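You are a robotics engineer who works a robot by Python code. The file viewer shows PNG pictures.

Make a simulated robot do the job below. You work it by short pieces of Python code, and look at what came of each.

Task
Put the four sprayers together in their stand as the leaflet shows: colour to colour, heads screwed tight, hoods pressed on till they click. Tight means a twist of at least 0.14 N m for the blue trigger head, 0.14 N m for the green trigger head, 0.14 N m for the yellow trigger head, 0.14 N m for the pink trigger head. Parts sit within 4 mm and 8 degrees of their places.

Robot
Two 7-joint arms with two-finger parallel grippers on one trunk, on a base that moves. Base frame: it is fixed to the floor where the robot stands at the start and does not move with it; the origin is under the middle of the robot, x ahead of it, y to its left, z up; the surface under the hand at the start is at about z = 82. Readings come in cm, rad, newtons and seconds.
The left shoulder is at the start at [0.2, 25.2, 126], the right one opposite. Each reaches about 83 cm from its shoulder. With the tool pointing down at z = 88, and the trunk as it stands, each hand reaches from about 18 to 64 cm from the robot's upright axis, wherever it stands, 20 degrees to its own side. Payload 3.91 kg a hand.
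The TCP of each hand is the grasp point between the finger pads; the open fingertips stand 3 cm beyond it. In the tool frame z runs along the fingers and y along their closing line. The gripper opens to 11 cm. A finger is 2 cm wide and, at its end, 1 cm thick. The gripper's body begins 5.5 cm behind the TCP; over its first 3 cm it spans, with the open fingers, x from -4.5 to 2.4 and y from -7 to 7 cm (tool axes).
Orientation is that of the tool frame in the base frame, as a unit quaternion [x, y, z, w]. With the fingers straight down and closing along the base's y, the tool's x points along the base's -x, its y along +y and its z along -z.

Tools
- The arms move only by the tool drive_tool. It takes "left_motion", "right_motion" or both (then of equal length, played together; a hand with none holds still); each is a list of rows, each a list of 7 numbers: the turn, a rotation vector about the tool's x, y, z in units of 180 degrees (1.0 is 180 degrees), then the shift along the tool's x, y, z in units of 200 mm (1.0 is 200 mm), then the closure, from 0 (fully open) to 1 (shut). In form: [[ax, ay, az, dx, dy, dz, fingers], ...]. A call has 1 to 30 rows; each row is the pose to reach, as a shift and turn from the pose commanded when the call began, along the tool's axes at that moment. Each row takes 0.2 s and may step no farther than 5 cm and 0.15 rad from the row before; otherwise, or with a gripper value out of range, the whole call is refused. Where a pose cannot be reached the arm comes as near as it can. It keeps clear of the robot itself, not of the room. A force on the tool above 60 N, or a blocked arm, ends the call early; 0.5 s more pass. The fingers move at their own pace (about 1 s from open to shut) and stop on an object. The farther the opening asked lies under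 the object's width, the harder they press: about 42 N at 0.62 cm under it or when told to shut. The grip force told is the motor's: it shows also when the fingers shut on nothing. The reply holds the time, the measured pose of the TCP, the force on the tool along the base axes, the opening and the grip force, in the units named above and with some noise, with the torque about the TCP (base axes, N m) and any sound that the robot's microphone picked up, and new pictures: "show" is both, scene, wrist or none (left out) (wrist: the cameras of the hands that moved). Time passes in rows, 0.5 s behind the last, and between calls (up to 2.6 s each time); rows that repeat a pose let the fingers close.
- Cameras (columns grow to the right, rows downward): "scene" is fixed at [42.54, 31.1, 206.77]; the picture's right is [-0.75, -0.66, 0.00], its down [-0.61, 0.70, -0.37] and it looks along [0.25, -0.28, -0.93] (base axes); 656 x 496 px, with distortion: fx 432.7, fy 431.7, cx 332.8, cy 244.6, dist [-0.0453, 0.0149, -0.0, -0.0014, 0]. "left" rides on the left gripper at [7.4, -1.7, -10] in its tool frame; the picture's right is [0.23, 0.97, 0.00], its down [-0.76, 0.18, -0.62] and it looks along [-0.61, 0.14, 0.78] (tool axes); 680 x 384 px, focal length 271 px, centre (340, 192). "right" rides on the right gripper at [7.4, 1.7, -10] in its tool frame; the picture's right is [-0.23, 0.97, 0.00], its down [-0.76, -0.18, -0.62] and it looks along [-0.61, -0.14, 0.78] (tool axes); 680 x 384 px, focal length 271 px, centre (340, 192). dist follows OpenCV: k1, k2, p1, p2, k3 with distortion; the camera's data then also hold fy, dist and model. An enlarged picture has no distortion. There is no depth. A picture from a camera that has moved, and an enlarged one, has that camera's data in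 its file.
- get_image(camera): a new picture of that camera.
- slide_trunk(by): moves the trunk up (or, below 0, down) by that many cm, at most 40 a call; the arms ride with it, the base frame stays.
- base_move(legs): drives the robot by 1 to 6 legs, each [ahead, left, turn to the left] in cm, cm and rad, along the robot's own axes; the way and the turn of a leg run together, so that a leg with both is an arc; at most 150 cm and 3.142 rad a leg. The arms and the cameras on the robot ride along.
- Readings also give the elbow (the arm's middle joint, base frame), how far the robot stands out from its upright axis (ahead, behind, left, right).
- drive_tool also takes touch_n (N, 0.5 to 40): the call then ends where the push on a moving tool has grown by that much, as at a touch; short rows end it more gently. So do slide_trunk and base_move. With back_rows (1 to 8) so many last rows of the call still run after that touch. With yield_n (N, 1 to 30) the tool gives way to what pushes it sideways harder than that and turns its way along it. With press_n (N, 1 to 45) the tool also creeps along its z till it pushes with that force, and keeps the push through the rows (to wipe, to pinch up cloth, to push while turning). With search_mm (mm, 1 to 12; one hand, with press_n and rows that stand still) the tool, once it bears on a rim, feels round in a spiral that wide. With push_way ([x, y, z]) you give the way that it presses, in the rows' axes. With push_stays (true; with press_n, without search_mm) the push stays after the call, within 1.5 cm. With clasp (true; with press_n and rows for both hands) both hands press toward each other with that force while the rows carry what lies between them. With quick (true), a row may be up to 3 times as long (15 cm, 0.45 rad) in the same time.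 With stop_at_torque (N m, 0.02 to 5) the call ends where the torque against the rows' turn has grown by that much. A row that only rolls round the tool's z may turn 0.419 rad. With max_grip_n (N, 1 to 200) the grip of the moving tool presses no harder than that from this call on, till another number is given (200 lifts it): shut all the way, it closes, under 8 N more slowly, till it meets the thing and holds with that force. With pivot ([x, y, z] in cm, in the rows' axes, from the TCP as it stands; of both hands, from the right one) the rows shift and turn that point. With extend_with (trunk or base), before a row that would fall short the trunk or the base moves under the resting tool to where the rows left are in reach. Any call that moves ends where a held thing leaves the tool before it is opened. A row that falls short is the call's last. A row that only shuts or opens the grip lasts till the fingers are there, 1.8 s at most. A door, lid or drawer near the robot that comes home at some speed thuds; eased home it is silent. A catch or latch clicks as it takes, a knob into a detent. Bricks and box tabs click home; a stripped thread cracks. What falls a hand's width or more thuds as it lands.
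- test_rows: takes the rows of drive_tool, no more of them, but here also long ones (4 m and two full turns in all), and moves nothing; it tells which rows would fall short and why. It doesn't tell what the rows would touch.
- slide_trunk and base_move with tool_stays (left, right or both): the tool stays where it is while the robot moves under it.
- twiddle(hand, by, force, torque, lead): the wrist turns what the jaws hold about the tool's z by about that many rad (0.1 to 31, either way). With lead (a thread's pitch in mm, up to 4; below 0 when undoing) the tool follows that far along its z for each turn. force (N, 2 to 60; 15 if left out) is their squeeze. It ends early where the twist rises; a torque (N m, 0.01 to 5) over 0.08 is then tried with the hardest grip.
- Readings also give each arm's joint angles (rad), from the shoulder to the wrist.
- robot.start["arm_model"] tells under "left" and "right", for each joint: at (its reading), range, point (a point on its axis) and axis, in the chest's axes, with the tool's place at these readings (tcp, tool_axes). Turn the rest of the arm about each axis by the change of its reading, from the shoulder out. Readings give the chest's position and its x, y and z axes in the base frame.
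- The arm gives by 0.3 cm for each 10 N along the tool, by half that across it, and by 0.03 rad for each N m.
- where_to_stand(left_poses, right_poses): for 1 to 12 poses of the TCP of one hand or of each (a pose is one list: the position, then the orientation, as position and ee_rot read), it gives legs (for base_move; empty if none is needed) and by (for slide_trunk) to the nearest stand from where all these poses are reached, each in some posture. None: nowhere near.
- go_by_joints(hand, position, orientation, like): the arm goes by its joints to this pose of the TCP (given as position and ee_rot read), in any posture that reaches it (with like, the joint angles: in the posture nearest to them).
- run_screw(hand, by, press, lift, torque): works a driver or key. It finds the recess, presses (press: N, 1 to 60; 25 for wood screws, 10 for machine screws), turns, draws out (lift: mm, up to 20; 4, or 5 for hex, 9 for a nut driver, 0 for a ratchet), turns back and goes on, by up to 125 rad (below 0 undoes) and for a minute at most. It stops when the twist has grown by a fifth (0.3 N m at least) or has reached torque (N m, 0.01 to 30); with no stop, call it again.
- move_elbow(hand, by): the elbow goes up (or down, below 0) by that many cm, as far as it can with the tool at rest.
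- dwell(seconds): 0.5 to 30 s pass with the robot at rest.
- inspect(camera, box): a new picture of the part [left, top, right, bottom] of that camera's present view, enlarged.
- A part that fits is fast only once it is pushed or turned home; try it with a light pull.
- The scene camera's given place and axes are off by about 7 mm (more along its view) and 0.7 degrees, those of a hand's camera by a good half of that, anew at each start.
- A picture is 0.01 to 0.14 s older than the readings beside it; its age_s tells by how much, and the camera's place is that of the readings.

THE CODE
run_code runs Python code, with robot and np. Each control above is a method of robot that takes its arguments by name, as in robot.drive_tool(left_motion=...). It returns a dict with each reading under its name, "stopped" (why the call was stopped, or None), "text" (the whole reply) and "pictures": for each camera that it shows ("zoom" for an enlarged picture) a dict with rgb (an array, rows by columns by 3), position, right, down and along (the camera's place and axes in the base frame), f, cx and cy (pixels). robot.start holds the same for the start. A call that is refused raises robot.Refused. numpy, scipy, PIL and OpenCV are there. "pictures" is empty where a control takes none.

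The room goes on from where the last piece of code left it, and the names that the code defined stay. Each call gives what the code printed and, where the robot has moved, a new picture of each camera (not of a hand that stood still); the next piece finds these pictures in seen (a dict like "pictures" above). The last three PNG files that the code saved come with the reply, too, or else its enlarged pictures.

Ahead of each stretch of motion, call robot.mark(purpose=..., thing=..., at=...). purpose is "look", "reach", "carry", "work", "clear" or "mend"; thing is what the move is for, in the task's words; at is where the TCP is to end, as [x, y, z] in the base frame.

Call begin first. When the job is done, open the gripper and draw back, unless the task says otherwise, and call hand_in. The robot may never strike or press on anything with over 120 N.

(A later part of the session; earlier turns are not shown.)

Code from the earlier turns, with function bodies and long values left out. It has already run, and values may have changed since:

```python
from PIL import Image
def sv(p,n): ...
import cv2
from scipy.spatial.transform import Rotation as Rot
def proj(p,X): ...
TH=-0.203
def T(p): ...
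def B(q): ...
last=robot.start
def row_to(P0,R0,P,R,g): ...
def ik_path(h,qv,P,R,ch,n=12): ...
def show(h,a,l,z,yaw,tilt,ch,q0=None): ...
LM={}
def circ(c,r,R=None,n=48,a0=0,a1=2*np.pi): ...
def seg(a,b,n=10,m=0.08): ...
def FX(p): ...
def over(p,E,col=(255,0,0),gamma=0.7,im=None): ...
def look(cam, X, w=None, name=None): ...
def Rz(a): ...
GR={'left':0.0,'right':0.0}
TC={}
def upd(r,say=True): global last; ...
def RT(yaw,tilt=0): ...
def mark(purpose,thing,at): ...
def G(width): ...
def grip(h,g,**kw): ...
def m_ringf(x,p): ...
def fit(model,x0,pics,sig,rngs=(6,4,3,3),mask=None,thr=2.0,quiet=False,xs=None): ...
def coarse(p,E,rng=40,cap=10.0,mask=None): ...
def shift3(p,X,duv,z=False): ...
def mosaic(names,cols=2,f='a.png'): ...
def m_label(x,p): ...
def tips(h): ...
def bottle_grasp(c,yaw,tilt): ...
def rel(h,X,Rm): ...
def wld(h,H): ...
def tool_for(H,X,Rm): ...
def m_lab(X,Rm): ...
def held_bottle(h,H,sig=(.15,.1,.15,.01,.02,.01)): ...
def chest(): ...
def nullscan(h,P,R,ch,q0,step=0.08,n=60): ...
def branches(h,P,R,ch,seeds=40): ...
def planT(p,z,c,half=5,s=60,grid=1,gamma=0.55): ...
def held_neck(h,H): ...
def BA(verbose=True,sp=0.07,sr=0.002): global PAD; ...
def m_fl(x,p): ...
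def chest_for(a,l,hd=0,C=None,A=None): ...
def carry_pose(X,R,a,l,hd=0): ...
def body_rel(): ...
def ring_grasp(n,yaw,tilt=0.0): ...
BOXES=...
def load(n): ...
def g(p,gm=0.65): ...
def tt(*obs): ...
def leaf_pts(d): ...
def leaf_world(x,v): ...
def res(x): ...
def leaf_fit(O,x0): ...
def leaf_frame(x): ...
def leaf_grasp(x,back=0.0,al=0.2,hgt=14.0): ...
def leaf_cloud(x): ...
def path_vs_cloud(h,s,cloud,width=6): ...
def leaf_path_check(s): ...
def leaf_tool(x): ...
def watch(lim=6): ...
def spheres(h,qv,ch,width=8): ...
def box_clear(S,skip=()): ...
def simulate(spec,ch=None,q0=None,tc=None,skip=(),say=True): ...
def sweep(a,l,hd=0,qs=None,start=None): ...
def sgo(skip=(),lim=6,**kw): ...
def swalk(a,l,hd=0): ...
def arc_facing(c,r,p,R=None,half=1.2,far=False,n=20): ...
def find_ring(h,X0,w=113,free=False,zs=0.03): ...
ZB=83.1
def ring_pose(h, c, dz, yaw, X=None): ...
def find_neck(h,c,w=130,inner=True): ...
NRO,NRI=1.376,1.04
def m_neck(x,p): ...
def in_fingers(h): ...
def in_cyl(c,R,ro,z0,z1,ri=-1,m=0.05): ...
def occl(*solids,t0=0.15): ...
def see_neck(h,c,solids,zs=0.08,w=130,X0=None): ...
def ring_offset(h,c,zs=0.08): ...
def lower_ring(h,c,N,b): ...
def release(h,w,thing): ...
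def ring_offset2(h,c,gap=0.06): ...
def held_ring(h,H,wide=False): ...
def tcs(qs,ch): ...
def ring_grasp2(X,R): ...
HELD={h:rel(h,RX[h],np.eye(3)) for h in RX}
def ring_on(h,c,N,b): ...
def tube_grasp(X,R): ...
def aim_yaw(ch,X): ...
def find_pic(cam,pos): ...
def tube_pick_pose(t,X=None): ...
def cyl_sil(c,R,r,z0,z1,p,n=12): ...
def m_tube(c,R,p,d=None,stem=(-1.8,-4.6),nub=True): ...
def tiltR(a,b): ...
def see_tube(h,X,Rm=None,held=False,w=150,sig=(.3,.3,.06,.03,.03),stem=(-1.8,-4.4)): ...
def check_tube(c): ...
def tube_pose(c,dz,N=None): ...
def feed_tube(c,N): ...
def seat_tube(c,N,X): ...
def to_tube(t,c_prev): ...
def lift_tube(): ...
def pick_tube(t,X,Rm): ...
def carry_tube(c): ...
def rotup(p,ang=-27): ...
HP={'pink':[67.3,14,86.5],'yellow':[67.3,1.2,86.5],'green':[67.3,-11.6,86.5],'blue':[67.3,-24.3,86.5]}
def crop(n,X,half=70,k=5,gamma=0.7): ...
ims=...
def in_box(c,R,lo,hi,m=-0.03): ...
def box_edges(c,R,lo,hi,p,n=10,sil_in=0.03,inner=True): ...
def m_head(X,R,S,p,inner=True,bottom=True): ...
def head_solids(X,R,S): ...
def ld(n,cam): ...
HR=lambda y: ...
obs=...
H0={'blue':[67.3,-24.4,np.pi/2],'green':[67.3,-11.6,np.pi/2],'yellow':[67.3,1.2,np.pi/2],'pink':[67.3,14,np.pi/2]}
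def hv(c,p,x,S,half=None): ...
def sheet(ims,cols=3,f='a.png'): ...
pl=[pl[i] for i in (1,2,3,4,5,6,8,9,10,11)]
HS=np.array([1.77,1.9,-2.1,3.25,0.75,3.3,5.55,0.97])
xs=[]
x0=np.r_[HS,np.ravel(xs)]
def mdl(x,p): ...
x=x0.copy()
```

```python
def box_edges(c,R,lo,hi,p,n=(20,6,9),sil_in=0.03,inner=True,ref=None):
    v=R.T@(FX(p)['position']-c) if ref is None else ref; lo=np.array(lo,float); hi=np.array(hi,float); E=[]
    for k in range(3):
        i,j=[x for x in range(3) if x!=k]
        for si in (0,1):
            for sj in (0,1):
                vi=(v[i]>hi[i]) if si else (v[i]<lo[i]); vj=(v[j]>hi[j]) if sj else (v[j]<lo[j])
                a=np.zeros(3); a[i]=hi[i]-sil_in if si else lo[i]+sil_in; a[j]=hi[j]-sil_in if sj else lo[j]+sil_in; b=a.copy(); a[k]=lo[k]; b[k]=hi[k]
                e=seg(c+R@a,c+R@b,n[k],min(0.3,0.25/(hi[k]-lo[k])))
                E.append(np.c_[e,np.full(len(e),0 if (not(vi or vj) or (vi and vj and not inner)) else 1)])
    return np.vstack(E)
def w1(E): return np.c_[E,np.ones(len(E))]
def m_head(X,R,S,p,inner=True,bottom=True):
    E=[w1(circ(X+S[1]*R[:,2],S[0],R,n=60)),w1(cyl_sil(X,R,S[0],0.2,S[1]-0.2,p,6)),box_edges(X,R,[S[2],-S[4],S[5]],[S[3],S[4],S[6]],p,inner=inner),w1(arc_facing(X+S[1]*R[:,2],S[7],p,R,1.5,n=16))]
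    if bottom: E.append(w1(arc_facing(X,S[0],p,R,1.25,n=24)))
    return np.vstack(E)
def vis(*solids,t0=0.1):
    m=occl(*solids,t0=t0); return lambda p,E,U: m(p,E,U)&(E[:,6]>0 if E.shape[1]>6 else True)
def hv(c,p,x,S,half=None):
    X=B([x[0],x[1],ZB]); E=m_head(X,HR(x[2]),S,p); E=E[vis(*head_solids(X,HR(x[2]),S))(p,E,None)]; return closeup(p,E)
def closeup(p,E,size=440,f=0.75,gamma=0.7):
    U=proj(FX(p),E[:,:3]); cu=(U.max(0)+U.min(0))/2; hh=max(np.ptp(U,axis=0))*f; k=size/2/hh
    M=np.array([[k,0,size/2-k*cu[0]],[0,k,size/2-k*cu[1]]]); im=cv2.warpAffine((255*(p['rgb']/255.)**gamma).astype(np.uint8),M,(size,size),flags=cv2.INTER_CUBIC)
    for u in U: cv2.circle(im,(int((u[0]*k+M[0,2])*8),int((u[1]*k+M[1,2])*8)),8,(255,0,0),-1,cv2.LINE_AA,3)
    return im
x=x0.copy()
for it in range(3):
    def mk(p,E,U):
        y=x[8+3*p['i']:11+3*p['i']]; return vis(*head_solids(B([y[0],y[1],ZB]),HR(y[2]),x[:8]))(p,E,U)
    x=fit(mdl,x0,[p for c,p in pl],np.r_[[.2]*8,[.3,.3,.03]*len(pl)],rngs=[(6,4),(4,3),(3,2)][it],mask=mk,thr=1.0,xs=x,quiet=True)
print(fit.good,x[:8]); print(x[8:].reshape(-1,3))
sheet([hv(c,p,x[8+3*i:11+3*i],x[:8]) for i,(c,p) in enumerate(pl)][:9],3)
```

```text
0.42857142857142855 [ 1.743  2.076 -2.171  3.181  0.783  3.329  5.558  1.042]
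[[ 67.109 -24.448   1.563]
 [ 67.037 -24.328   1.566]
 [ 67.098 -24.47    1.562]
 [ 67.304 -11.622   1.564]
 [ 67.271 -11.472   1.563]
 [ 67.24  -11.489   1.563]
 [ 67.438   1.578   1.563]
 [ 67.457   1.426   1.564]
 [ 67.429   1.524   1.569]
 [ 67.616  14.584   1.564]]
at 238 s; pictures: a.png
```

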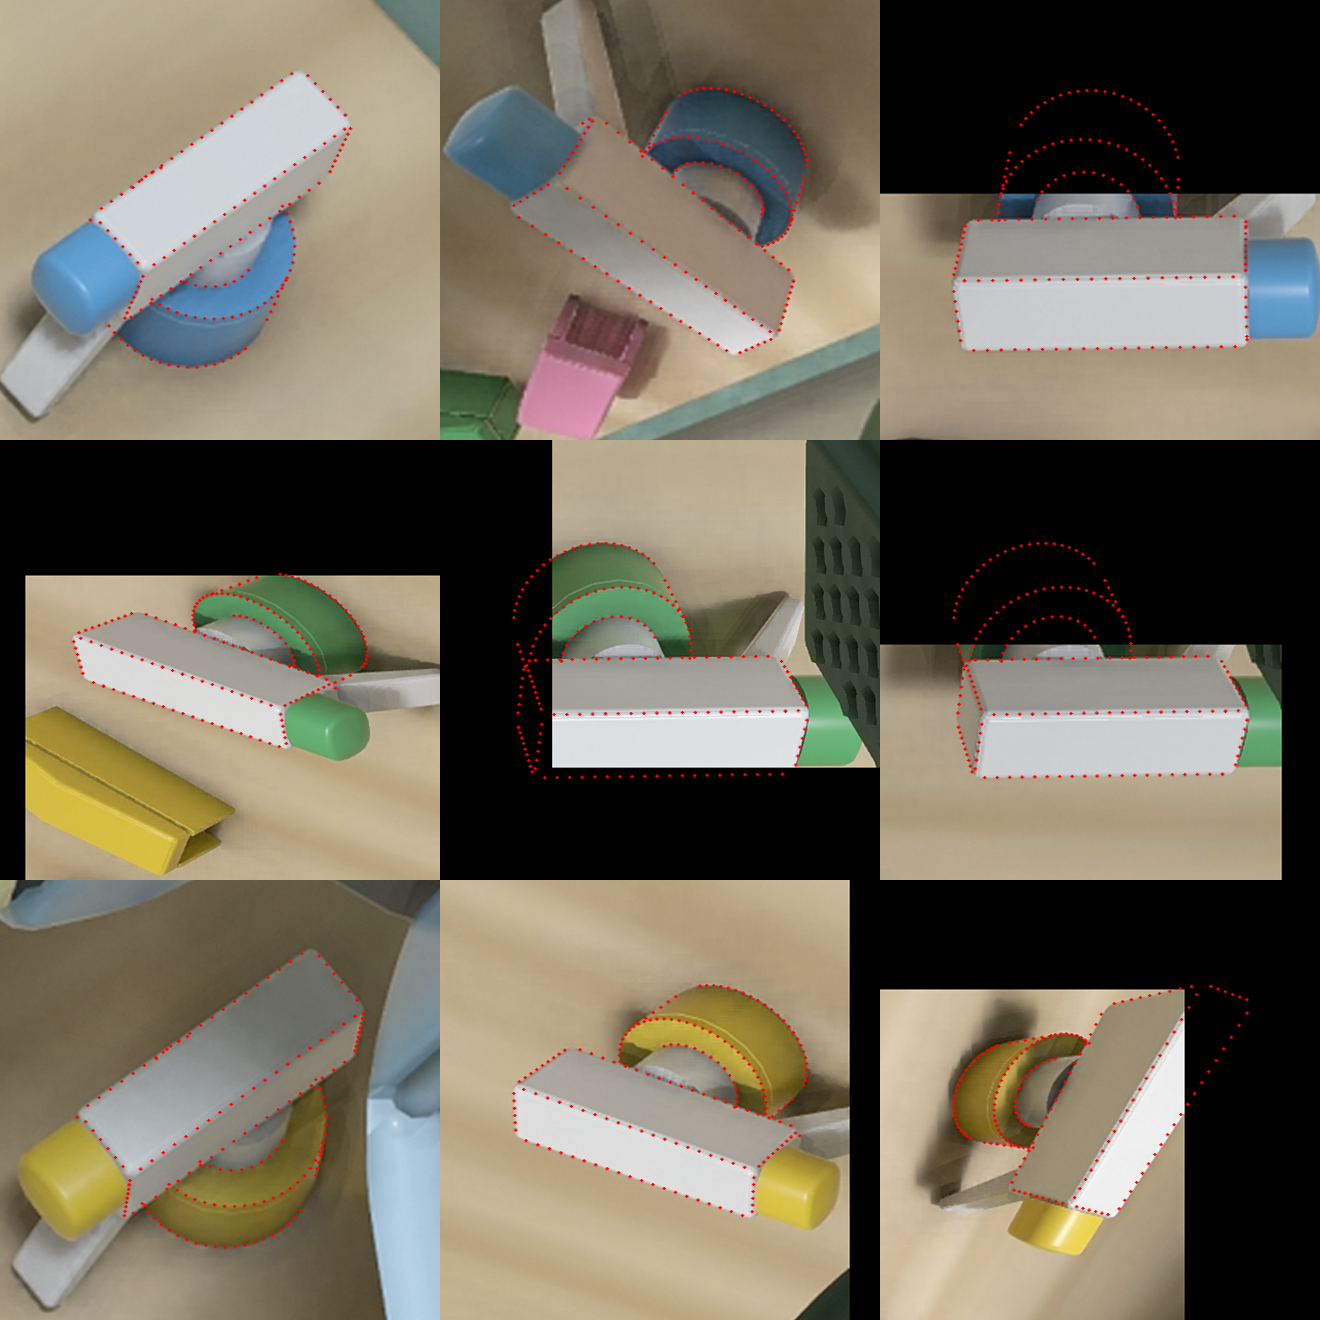

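```python
HS=x[:8].copy()
H0={'blue':[67.08,-24.43,1.563],'green':[67.27,-11.5,1.563],'yellow':[67.44,1.52,1.563],'pink':[67.62,14.55,1.563]}
BOXES.pop('tubes',None); BOXES.pop('heads',None); BOXES.pop('leaflet',None)
for c,(a_,l_,_) in H0.items(): BOXES['h_'+c]=([a_-1.8,l_-2.2,83],[a_+1.8,l_+5,88.7])
BOXES['pink_n'][1][2]=99.1
C_,A_=body_rel()
q0=np.array(last['right_joint angles'])
for st in [(18.2,45.5,0.443),(18.6,43,0.55),(18.6,47,0.40)]:
    ch=chest_for(*st,C_,A_); print(st)
    q=q0.copy()
    for c in ['pink','yellow','green','blue']:
        q,e,pts=ik_path('right',q,B([H0[c][0],H0[c][1],89.65]),RT(np.pi/2,0),ch); print('  head',c,q.round(2),'%.2f'%e,T(pts[3]).round(0),box_clear(spheres('right',q,ch,4)[:18]))
    q=q0.copy()
    for c in ['pink','yellow','green','blue']:
        q,e,pts=ik_path('right',q,B([*T(LM['N1'+c])[:2],106]),RT(np.pi/2,0),ch); print('  neck',c,q.round(2),'%.2f'%e,T(pts[3]).round(0),box_clear(spheres('right',q,ch,4)[:18]))
    print('  left',box_clear(spheres('left',last['left_joint angles'],ch,6)))
```

```text
(18.2, 45.5, 0.443)
  head pink [ 2.13  1.82 -1.69  2.2   1.52 -1.53 -0.74] 0.00 [ 45.  -6. 110.] (5.9, 'h_pink:16')
  head yellow [ 2.13  2.03 -1.67  1.97  1.53 -1.53 -1.18] 0.00 [ 38.  -7. 110.] (5.9, 'h_yellow:16')
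  head green [ 2.13  2.07 -1.66  1.58  1.55 -1.53 -1.6 ] 0.00 [ 37.  -7. 110.] (5.9, 'h_green:16')
  head blue [ 2.15  1.91 -1.67  0.96  1.57 -1.53 -2.08] 0.00 [ 42.  -7. 110.] (-0.8, 'rightwall:17')
  neck pink [ 2.38  1.08 -1.51  1.94  1.83 -1.83 -0.22] 0.00 [ 63.   8. 117.] (3.8, 'leaflet0:14')
  neck yellow [ 2.36  0.76 -1.52  1.76  1.82 -1.77 -0.09] 0.00 [ 67.  18. 118.] (3.8, 'leaflet0:14')
  neck green [ 2.35  0.42 -1.54  1.45  1.8  -1.74 -0.07] 0.00 [ 67.  29. 119.] (3.8, 'leaflet0:14')
  neck blue [ 2.34  0.02 -1.56  0.92  1.77 -1.74 -0.21] 0.00 [ 63.  42. 119.] (4.9, 'leaflet0:14')
  left (18.9, 'table:23')
(18.6, 43, 0.55)
  head pink [ 2.13  1.97 -1.69  2.29  1.51 -1.54 -0.7 ] 0.00 [ 46.  -7. 110.] (5.9, 'h_pink:16')
  head yellow [ 2.13  2.2  -1.66  2.06  1.52 -1.54 -1.16] 0.00 [ 38.  -8. 110.] (5.9, 'h_yellow:16')
  head green [ 2.12  2.25 -1.64  1.68  1.54 -1.54 -1.59] 0.00 [ 37.  -8. 110.] (5.9, 'h_green:16')
  head blue [ 2.14  2.11 -1.64  1.09  1.56 -1.54 -2.04] 0.00 [ 41.  -8. 110.] (-0.8, 'rightwall:17')
  neck pink [ 2.4   1.19 -1.5   2.02  1.85 -1.85 -0.14] 0.00 [ 66.   8. 116.] (3.8, 'leaflet0:14')
  neck yellow [ 2.37  0.85 -1.52  1.84  1.83 -1.78 -0.  ] 0.00 [ 69.  18. 118.] (3.8, 'leaflet0:14')
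  neck green [ 2.35  0.51 -1.54  1.52  1.8  -1.74  0.01] 0.00 [ 70.  29. 119.] (3.8, 'leaflet0:14')
  neck blue [ 2.33  0.13 -1.56  1.01  1.76 -1.74 -0.12] 0.00 [ 66.  41. 119.] (4.9, 'leaflet0:14')
  left (19.1, 'table:23')
(18.6, 47, 0.4)
  head pink [ 2.13  1.78 -1.69  2.18  1.52 -1.52 -0.77] 0.00 [ 44.  -5. 110.] (5.9, 'h_pink:16')
  head yellow [ 2.13  1.98 -1.67  1.94  1.53 -1.53 -1.21] 0.00 [ 38.  -7. 110.] (5.9, 'h_yellow:16')
  head green [ 2.13  2.01 -1.66  1.54  1.55 -1.53 -1.63] 0.00 [ 37.  -7. 110.] (5.9, 'h_green:16')
  head blue [ 2.15  1.83 -1.69  0.88  1.59 -1.52 -2.12] 0.00 [ 43.  -6. 110.] (-0.8, 'rightwall:17')
  neck pink [ 2.38  1.06 -1.51  1.94  1.83 -1.82 -0.25] 0.00 [ 62.   8. 117.] (3.8, 'leaflet0:14')
  neck yellow [ 2.36  0.74 -1.52  1.76  1.83 -1.76 -0.11] 0.00 [ 66.  18. 118.] (3.8, 'leaflet0:14')
  neck green [ 2.35  0.4  -1.54  1.46  1.8  -1.73 -0.08] 0.00 [ 67.  30. 119.] (3.8, 'leaflet0:14')
  neck blue [ 2.34  0.01 -1.56  0.95  1.77 -1.73 -0.21] 0.00 [ 63.  42. 119.] (4.9, 'leaflet0:14')
  left (19.0, 'table:23')
at 238 s; pictures: none, as the robot has not moved
```

```python
P,R=TC['right']; GZ=6.55
def over_head(c,dz=3.6,flip=False): return B([H0[c][0],H0[c][1],ZB+GZ+dz]),RT(H0[c][2]-(np.pi if flip else 0),0)
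Pp,Rp=over_head('pink')
wps=[(P-4*R[:,2],R),(B([68,20,100]),RT(1.4,0.08)),(Pp+[0,0,2],Rp),(Pp,Rp)]
g0=GR['right']; GR['right']=G(3.4)
qs=simulate({'right':dict(wps=wps,g=G(3.4))},skip=('pink_n',))
GR['right']=g0
N=T(LM['N1pink'])
qs2=simulate({'right':dict(wps=[(Pp+[0,0,6],Rp),(B([N[0]-1,N[1]-8,107]),Rp),(B([N[0],N[1],106.5]),Rp)])},q0=qs,tc={'right':(Pp,Rp)})
for c in ['yellow','green']:
    show('right',*T(LM['N1'+c])[:2].round(1),106.5,np.pi/2,0,chest(),qs2['right'])
```

```text
OK  rows 10 arm-arm (37.5, 0) ik 0.0 joint (0.25, 'r4') | arm {'right': (5.4, 'leaflet0:14', 0)} | fingers {'right': (1.4, 'h_pink:5', 9)} {'right': [2.2, 1.64, -1.64, 2.26, 1.6, -1.62, -0.49]}
OK  rows 10 arm-arm (37.3, 9) ik 0.0 joint (0.16, 'r6') | arm {'right': (4.1, 'leaflet0:14', 9)} | fingers {'right': (2.5, 'h_pink:5', 0)} {'right': [2.36, 0.88, -1.49, 1.84, 1.83, -1.81, -0.12]}
right (np.float64(72.4), np.float64(47.7), 106.5, 1.5707963267948966, 0) [ 2.34  0.55 -1.51  1.58  1.8  -1.77 -0.06] err 0.0 elbow [ 68.  18. 119.] wrist [ 72.  48. 126.]
right (np.float64(72.4), np.float64(59.4), 106.5, 1.5707963267948966, 0) [ 2.34  0.18 -1.53  1.16  1.77 -1.75 -0.13] err 0.0 elbow [ 66.  30. 119.] wrist [ 72.  59. 126.]
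at 238 s; pictures: none, as the robot has not moved
```

```python
release('right',3.4,'dip tube')
P,R=TC['right']
mark('reach','pink trigger head',Pp-[0,0,3.6])
sgo(right=dict(wps=[(P-4*R[:,2],R),(B([68,20,100]),RT(1.4,0.08)),(Pp+[0,0,2],Rp),(Pp,Rp)],v=3.6),skip=('pink_n',))
def see_head(h,X,Rm,held=False,w=200,sig=None,extra=(),cs=30):
    p=look(h,X+3*Rm[:,2],w); sig=sig or ([.3,.3,.15,.02,.02,.02] if held else [.3,.3,.08,.004,.004,.03])
    mk=vis(in_fingers(h),*head_solids(X,Rm,HS),*extra)
    X0=shift3(p,X+3*Rm[:,2],coarse(p,m_head(X,Rm,HS,p,inner=False),cs,mask=mk),z=True)-3*Rm[:,2]
    RR=lambda x:Rot.from_rotvec(x[3:6]).as_matrix()@Rm
    f=lambda x,p:m_head(np.array(x[:3]),RR(x),HS,p,inner=False); x=x0=np.r_[X0,0,0,0]
    for rg in ((8,5),(4,3,3)):
        mk=vis(in_fingers(h),*head_solids(x[:3],RR(x),HS),*extra); x=fit(f,x0,[p],sig,rngs=rg,thr=0.8,mask=mk,xs=x,quiet=True)
    E=f(x,p); see_head.im=over(p,E[mk(p,E,None)]); see_head.p=p; Rn=RR(x)
    print('  head',T(x[:3]).round(3),'yaw %.3f'%(np.arctan2(Rn[1,0],Rn[0,0])-TH),'lean',(Rz(-TH)@Rn[:,2]).round(3),'good %.2f'%fit.good); return x[:3],Rn
c='pink'; X,Rm=see_head('right',B([*H0[c][:2],ZB]),HR(H0[c][2]))
Image.fromarray(cv2.resize(see_head.im,None,fx=1.8,fy=1.8,interpolation=cv2.INTER_CUBIC)).save('a.png')
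```

```text
t=239.0 stopped: None | base [18.2 38.5] 0.443
  left [ 50.13  82.17 103.99] yaw/tilt 2.017 -0.279 w 5.57 g 0.1 F [-0.9, 0.2, 0.3] M [-0.01, 0.02, -0.02] q [ 2.13  1.01 -1.28  1.89 -1.27  1.65 -0.64] elb [ 20.  97. 113.]
  right [ 71.97  35.74 101.35] yaw/tilt 0.800 0.316 w 3.38 g 0.1 F [0.6, -0.8, 0.7] M [-0.01, 0.01, -0.01] q [ 2.3   1.08 -1.54  2.14  1.57 -1.46  0.72] elb [ 63.   1. 114.]
  >> right joints allow a turn about the tool's z of: [2.269, -3.665]
  >> stops so far: 1
t=241.6 stopped: None | base [18.2 38.5] 0.443
  left [ 50.13  82.18 103.98] yaw/tilt 2.018 -0.279 w 5.57 g 0.2 F [0.1, -0.4, -0.3] M [0.01, -0.02, -0.02] q [ 2.13  1.01 -1.28  1.89 -1.27  1.65 -0.64] elb [ 20.  97. 113.]
  right [67.69 14.61 93.24] yaw/tilt 1.567 -0.001 w 3.38 g 0.0 F [0.1, 0.1, -0.5] M [-0.02, 0.01, 0.01] q [ 2.11  1.64 -1.55  2.26  1.6  -1.62 -0.5 ] elb [ 50. -11. 111.]
  >> right joints allow a turn about the tool's z of: [3.491, -2.443]
  >> stops so far: 1
  head [67.6   14.706 83.1  ] yaw 1.564 lean [ 0. -0.  1.] good 0.34
at 242 s; pictures: scene, right, a.png
```

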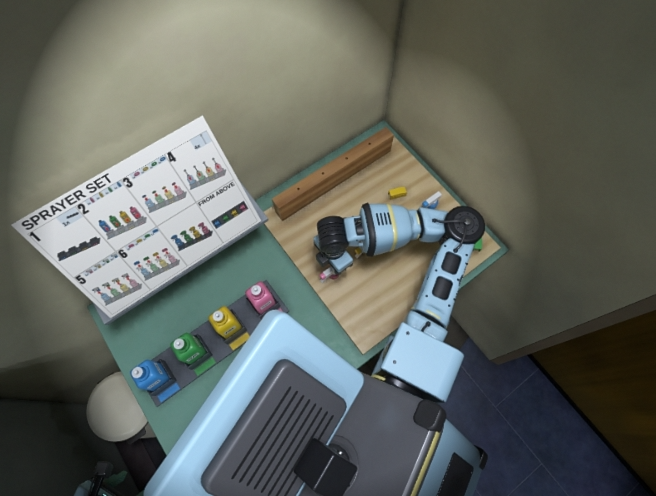

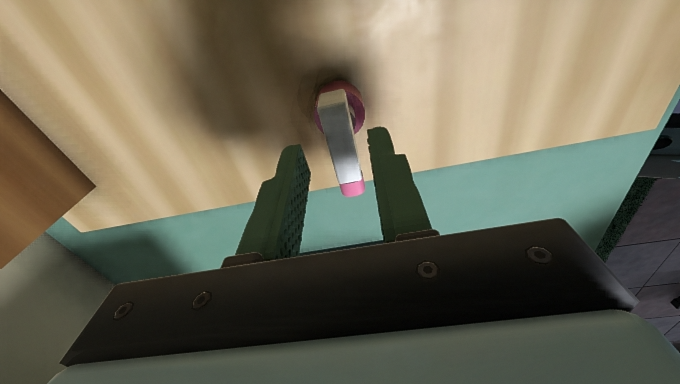

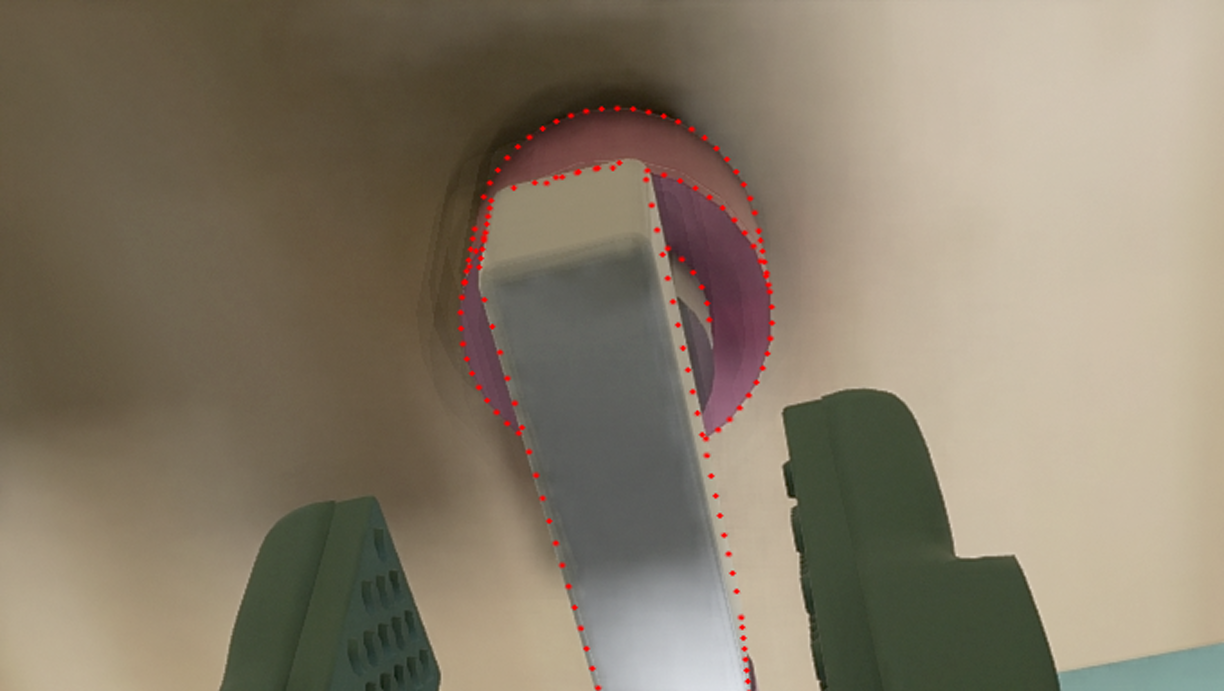

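```python
p=look('right',X+[0,0,3],260); p['i']=len(pl); pl2=pl+[('pink',p)]
x0b=np.r_[x,*T(X)[:2],1.564]; xb=x0b.copy()
for it in range(3):
    def mk(p,E,U):
        y=xb[8+3*p['i']:11+3*p['i']]; return vis(*head_solids(B([y[0],y[1],ZB]),HR(y[2]),xb[:8]),*([in_fingers('right')] if p['i']==len(pl) else []))(p,E,U)
    xb=fit(mdl,x0b,[q_ for c_,q_ in pl2]+[p,p],np.r_[[.2]*8,[.3,.3,.03]*len(pl2)],rngs=[(6,4),(4,3),(3,2)][it],mask=mk,thr=1.0,xs=xb,quiet=True)
print(fit.good,xb[:8],xb[-3:])
y=xb[-3:]; E=mdl(xb,p); Image.fromarray(cv2.resize(over(p,E[mk(p,E,None)]),None,fx=1.8,fy=1.8,interpolation=cv2.INTER_CUBIC)).save('a.png')
```

```text
0.43162393162393164 [ 1.74   2.085 -2.162  3.183  0.8    3.367  5.558  1.04 ] [67.601 14.7    1.56 ]
at 242 s; pictures: a.png
```

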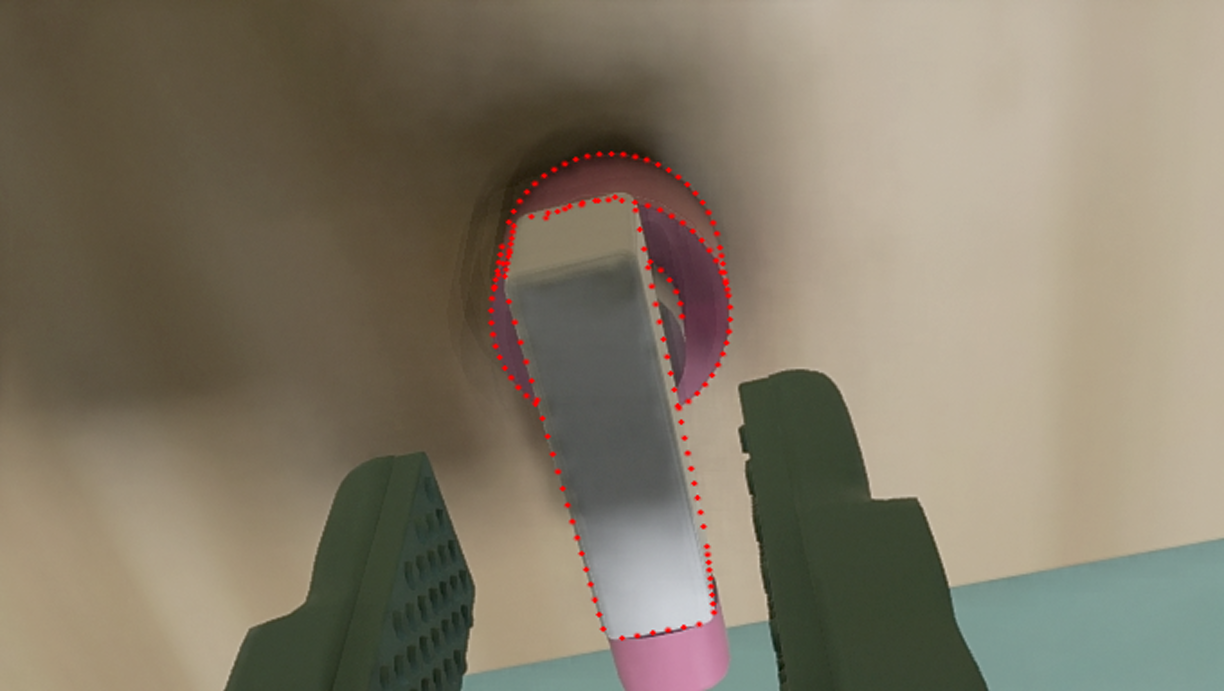

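```python
HS=xb[:8].copy()
c='pink'; Xh=B([*xb[-3:-1],ZB]); yw=1.562
mark('reach','pink trigger head',Xh+[0,0,GZ])
sgo(right=dict(wps=[(Xh+[0,0,GZ],RT(yw,0))],v=1.5),skip=('h_'+c,))
grip('right',1.0,max_grip_n=30)
X,Rm=see_head('right',Xh,HR(yw),held=True,w=260); HELD['right']=rel('right',X,Rm); print(HELD['right'][0],Rot.from_matrix(HELD['right'][1]).as_rotvec())
Image.fromarray(cv2.resize(see_head.im,None,fx=1.8,fy=1.8,interpolation=cv2.INTER_CUBIC)).save('a.png')
```

```text
t=243.0 stopped: None | base [18.2 38.5] 0.443
  left [ 50.14  82.16 103.99] yaw/tilt 2.017 -0.279 w 5.57 g 0.0 F [-0.6, -0.2, 0.3] M [-0.01, -0.02, -0.01] q [ 2.13  1.01 -1.28  1.89 -1.27  1.65 -0.64] elb [ 20.  97. 113.]
  right [67.6  14.69 89.76] yaw/tilt 1.566 -0.002 w 3.38 g 0.1 F [0.1, 0.1, -0.5] M [0.04, -0.01, -0.03] q [ 2.03  1.63 -1.6   2.26  1.52 -1.52 -0.49] elb [ 51. -11. 111.]
  >> right joints allow a turn about the tool's z of: [3.491, -2.443]
  >> stops so far: 1
t=244.5 stopped: None | base [18.2 38.5] 0.443
  left [ 50.12  82.17 103.99] yaw/tilt 2.018 -0.279 w 5.57 g 0.1 F [-0.4, -0.1, -0.5] M [0.0, -0.01, -0.01] q [ 2.13  1.01 -1.28  1.89 -1.27  1.65 -0.64] elb [ 20.  97. 113.]
  right [67.43 14.73 89.66] yaw/tilt 1.557 0.006 w 1.5 g 24.9 F [0.2, 0.5, 0.4] M [0.04, 0.0, 0.01] q [ 2.03  1.64 -1.6   2.27  1.52 -1.5  -0.48] elb [ 50. -11. 111.]
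  >> right joints allow a turn about the tool's z of: [3.491, -2.443]
  >> stops so far: 1
  head [67.443 14.786 83.116] yaw 1.556 lean [-0.001 -0.003  1.   ] good 0.25
[-0.02  -0.004  6.541] [ 0.001 -3.139  0.001]
at 245 s; pictures: scene, right, a.png
```

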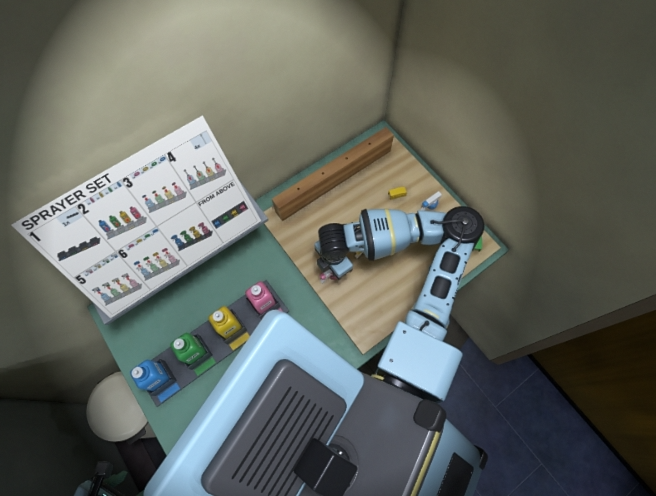

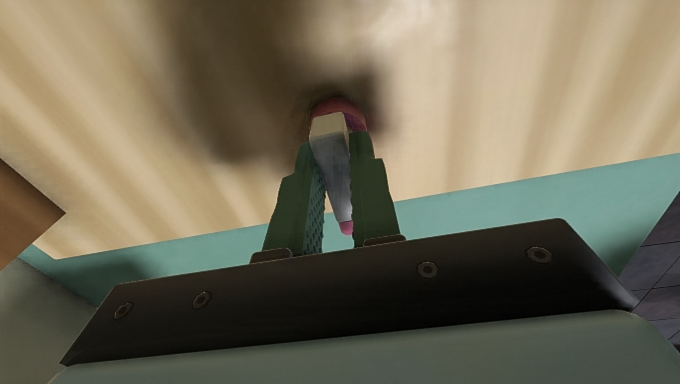

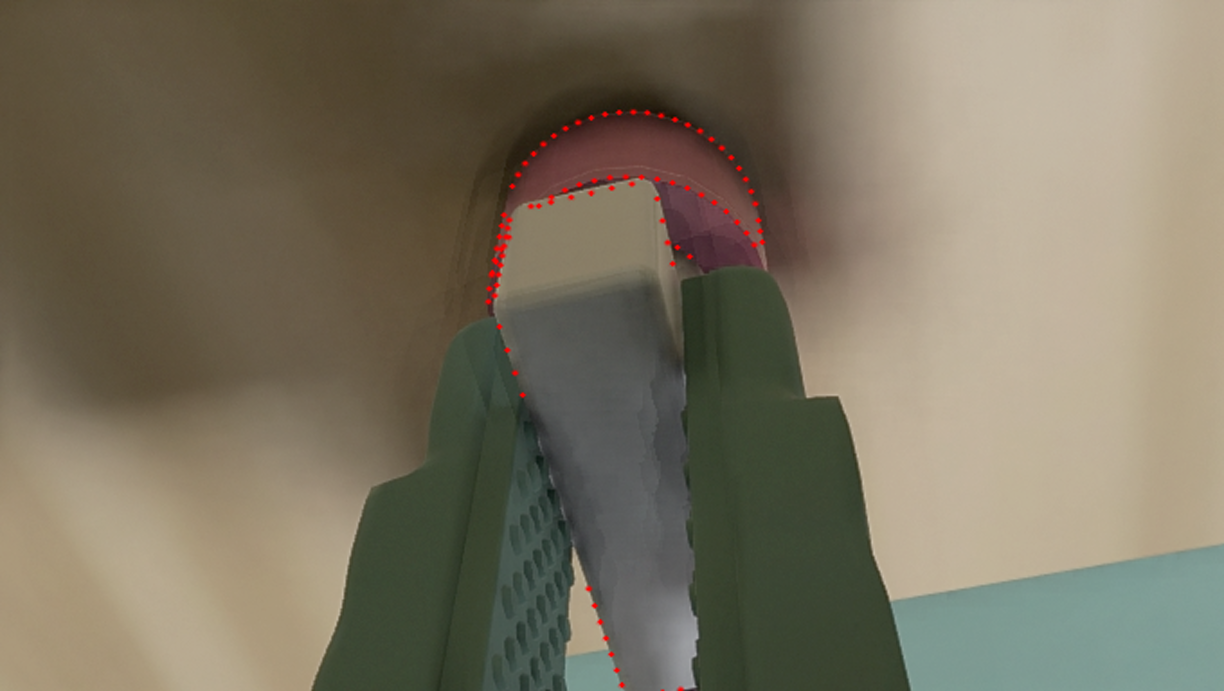

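```python
BOXES.pop('h_pink'); N=LM['N1pink']; Nt=T(N); Rv=RT(np.pi/2,0); P,R=TC['right']
mark('carry','pink trigger head',[N[0],N[1],103.5])
sgo(right=dict(wps=[(P+[0,0,6],R),(B([70.5,23,107.3]),Rv),(B([Nt[0],Nt[1],106.7]),Rv)],v=3.4))
X,Rm=wld('right',HELD['right']); X,Rm=see_head('right',X,Rm,held=True,w=260,cs=8); print(rel('right',X,Rm)[0])
p=look('right',N,130); 
E=np.vstack([circ(N,NRO,n=64),circ([N[0],N[1],96.1],2.0,n=64),circ([N[0],N[1],96.1],NRO,n=64)])
mk=vis(in_fingers('right'),*head_solids(X,Rm,HS))
Image.fromarray(np.vstack([cv2.resize(i,None,fx=1.6,fy=1.6,interpolation=cv2.INTER_CUBIC) for i in (see_head.im,over(p,E[mk(p,E,None)]))])).save('a.png')
```

```text
t=247.3 stopped: None | base [18.2 38.5] 0.441
  left [ 50.14  82.17 103.98] yaw/tilt 2.017 -0.279 w 5.57 g 0.0 F [0.0, 1.2, 0.6] M [0.01, 0.0, -0.01] q [ 2.12  1.01 -1.28  1.89 -1.27  1.64 -0.64] elb [ 20.  97. 113.]
  right [ 72.56  36.51 106.64] yaw/tilt 1.573 -0.005 w 1.5 g 26.2 F [0.2, 0.0, 0.2] M [0.03, 0.0, -0.01] q [ 2.33  0.87 -1.46  1.83  1.82 -1.82 -0.13] elb [ 66.   7. 117.]
  >> right joints allow a turn about the tool's z of: [3.142, -2.793]
  >> stops so far: 1
  head [ 72.551  36.484 100.109] yaw 1.574 lean [0.001 0.009 1.   ] good 0.27
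[-0.012 -0.006  6.527]
at 247 s; pictures: scene, right, a.png
```

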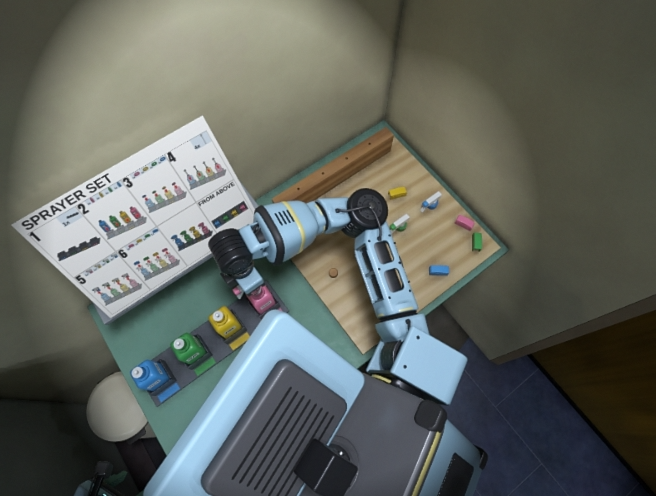

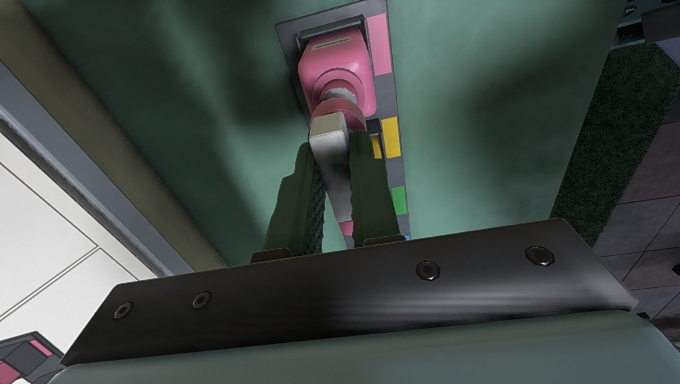

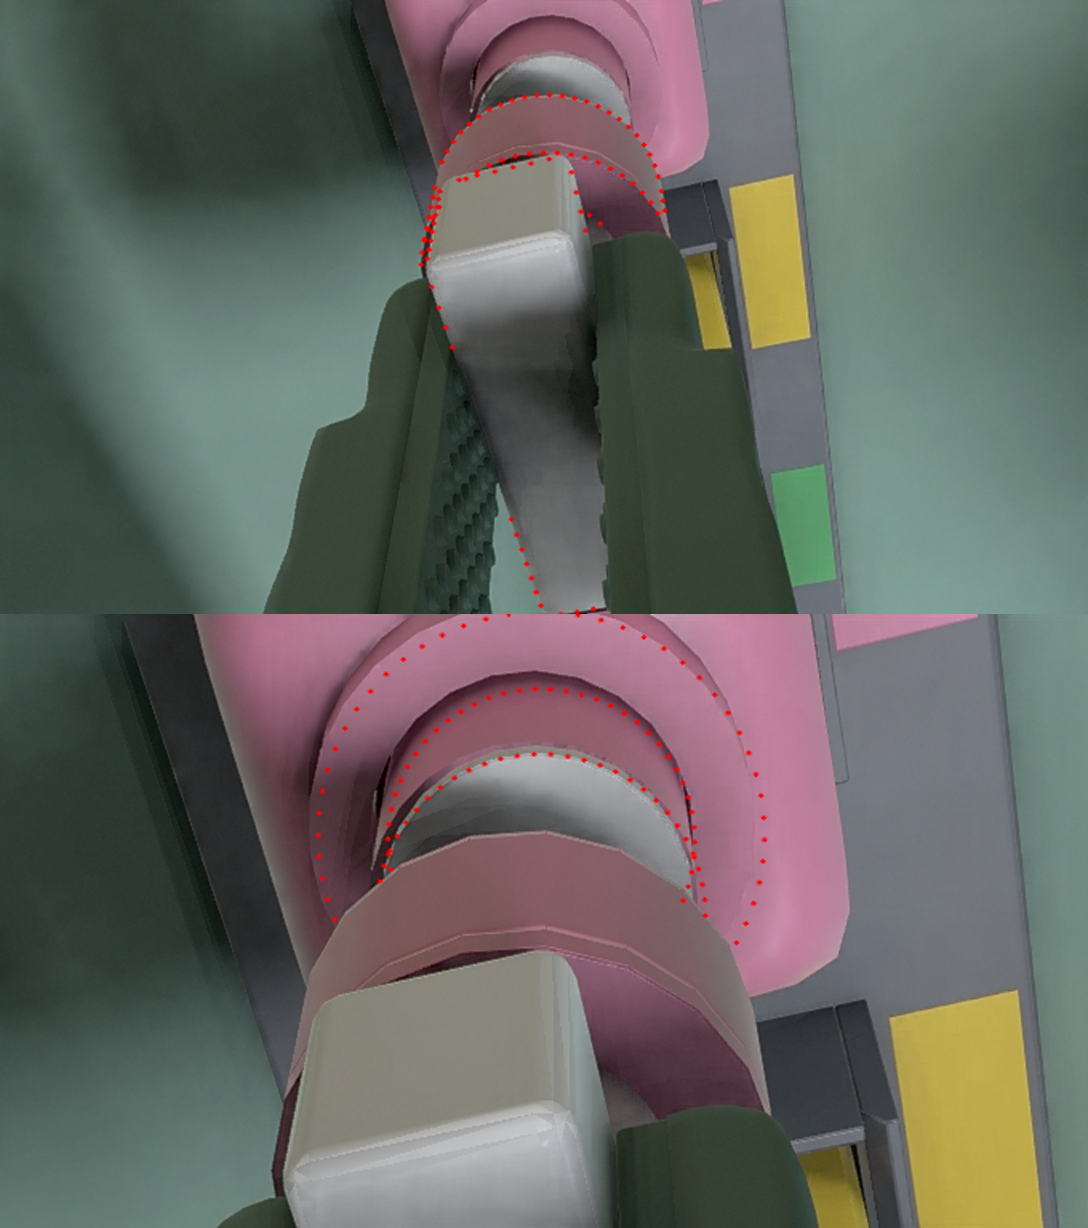

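```python
p=look('right',N+[0,0,-0.3],114)
def see_flange(p,X0,mk):
    m=lambda x,p:circ(x[:3],1.295,n=96)
    X=shift3(p,X0,coarse(p,m(X0,p),25,mask=mk),z=True)
    return fit(m,X,[p],[.3,.3,.02],rngs=(6,4,3,3),mask=mk,thr=1.5)
Fc=see_flange(p,np.array([N[0],N[1],97.98]),mk)
mk2=vis(in_fingers('right'),*head_solids(X,Rm,HS),in_cyl(Fc,np.eye(3),1.295,-0.15,0,m=0.01))
mn=lambda x,p:np.vstack([circ(x[:3],NRO,n=96),cyl_sil(np.array(x[:3]),np.eye(3),NRO,-1.4,-0.2,p,12)])
Nc=fit(mn,[Fc[0],Fc[1],97.82],[p],[.3,.3,.02],rngs=(8,6,4,3),mask=mk2,thr=0.8)
print('flange',T(Fc).round(3),'neck',T(Nc).round(3),'head',T(X).round(3))
E=mn(Nc,p); E2=circ(Fc,1.295,n=96)
im=over(p,E[mk2(p,E,None)]); im=over(p,E2[mk(p,E2,None)],col=(0,0,255),im=im)
Image.fromarray(np.vstack([cv2.resize(i[:260,120:560],None,fx=2.8,fy=2.8,interpolation=cv2.INTER_CUBIC) for i in (im,p['rgb'])])).save('a.png')
sv(look('scene',B([67.6,14.6,84]),60),'b.png')
```

```text
fit n=46 good=0.47 med=0.40 [78.193 20.808 97.979]
  fit n=54 good=0.36 med=0.47 [78.264 20.881 97.82 ]
flange [72.393 36.146 97.979] neck [72.447 36.23  97.82 ] head [ 72.551  36.484 100.109]
at 247 s; pictures: a.png, b.png
```

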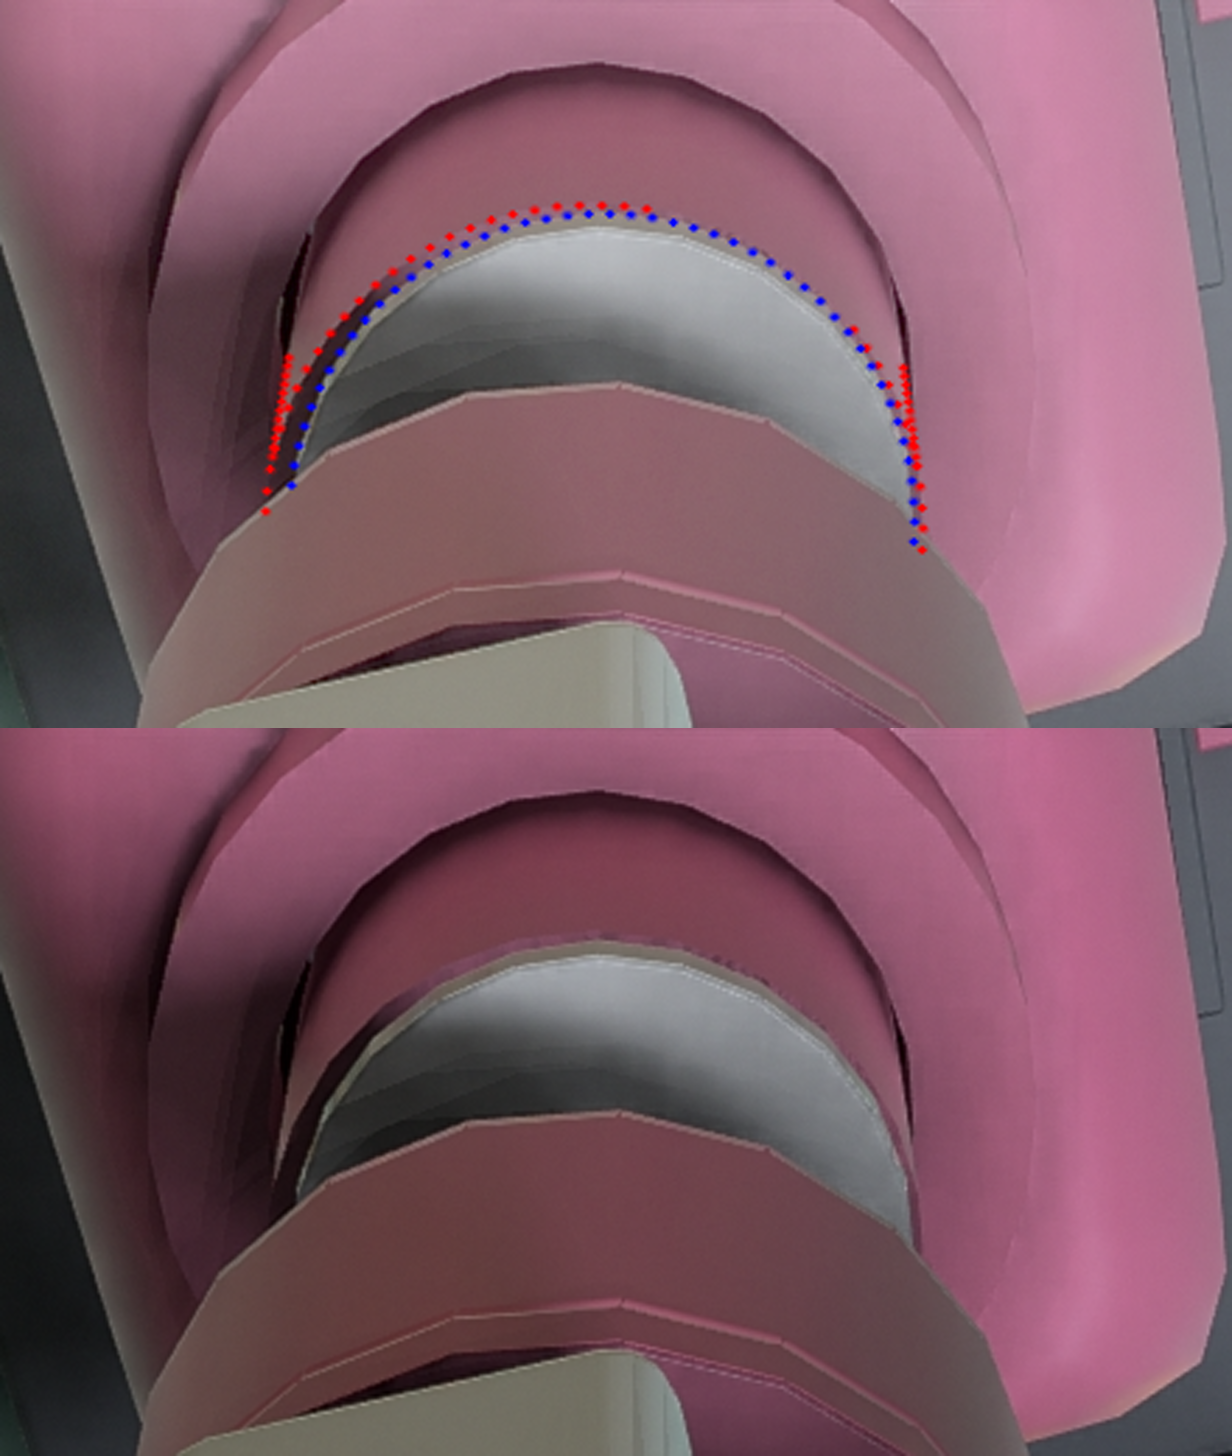

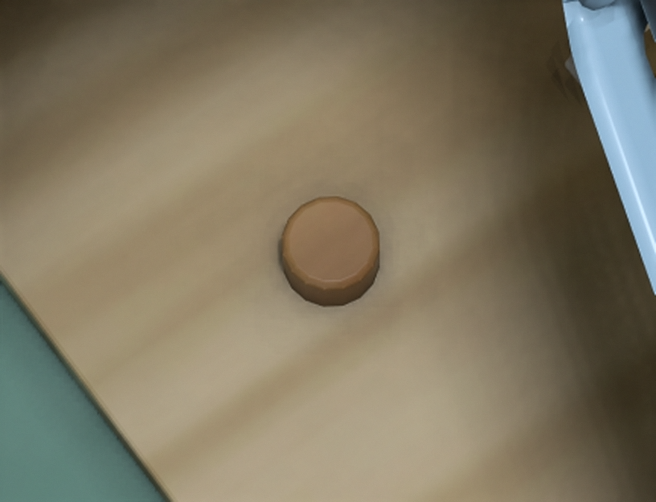

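```python
HELD['right']=rel('right',X,Rm); H=HELD['right']
def head_pose(Nc,z,yaw=np.pi/2):
    R=RT(yaw,0); return np.array([Nc[0],Nc[1],z])-R@HELD['right'][0],R
mark('carry','pink trigger head',head_pose(Nc,96.6)[0])
P,R=TC['right']; rows=[]
for z in [99.8,99.3,98.8,98.4,98.1]+list(np.arange(97.9,96.15,-0.17)):
    Pt,Rt=head_pose(Nc,z); rows.append([float(v) for v in row_to(P,R,Pt,Rt,1.0)])
r=upd(robot.drive_tool(right_motion=rows,touch_n=4))
X,Rm=wld('right',H); print('head',T(X).round(2))
p=look('right',X+[0,0,0.5],150); Image.fromarray(cv2.resize(p['rgb'],None,fx=1.8,fy=1.8,interpolation=cv2.INTER_CUBIC)).save('a.png')
```

```text
t=250.9 stopped: stopped in row 15 (right hand): the force on the tool changed by as much as was asked; the commanded pose now lies on the row's line, as far along as the tool got | base [18.2 38.5] 0.443
  left [ 50.11  82.17 103.98] yaw/tilt 2.018 -0.279 w 5.57 g 0.1 F [0.8, -0.5, 0.6] M [0.0, -0.03, -0.01] q [ 2.13  1.01 -1.28  1.89 -1.27  1.65 -0.64] elb [ 20.  97. 113.]
  right [ 72.35  36.1  103.26] yaw/tilt 1.574 -0.001 w 1.5 g 25.4 F [0.0, 0.2, 1.0] M [0.03, -0.11, -0.01] q [ 2.31  0.9  -1.51  1.88  1.78 -1.75 -0.13] elb [ 66.   6. 116.]
  >> right joints allow a turn about the tool's z of: [3.142, -2.793]
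  >> stops so far: 1
  >> stopped in row 15 (right hand): the force on the tool changed by as much as was asked; the commanded pose now lies on the row's line, as far along as the tool got
head [72.34 36.1  96.73]
at 251 s; pictures: scene, right, a.png
```

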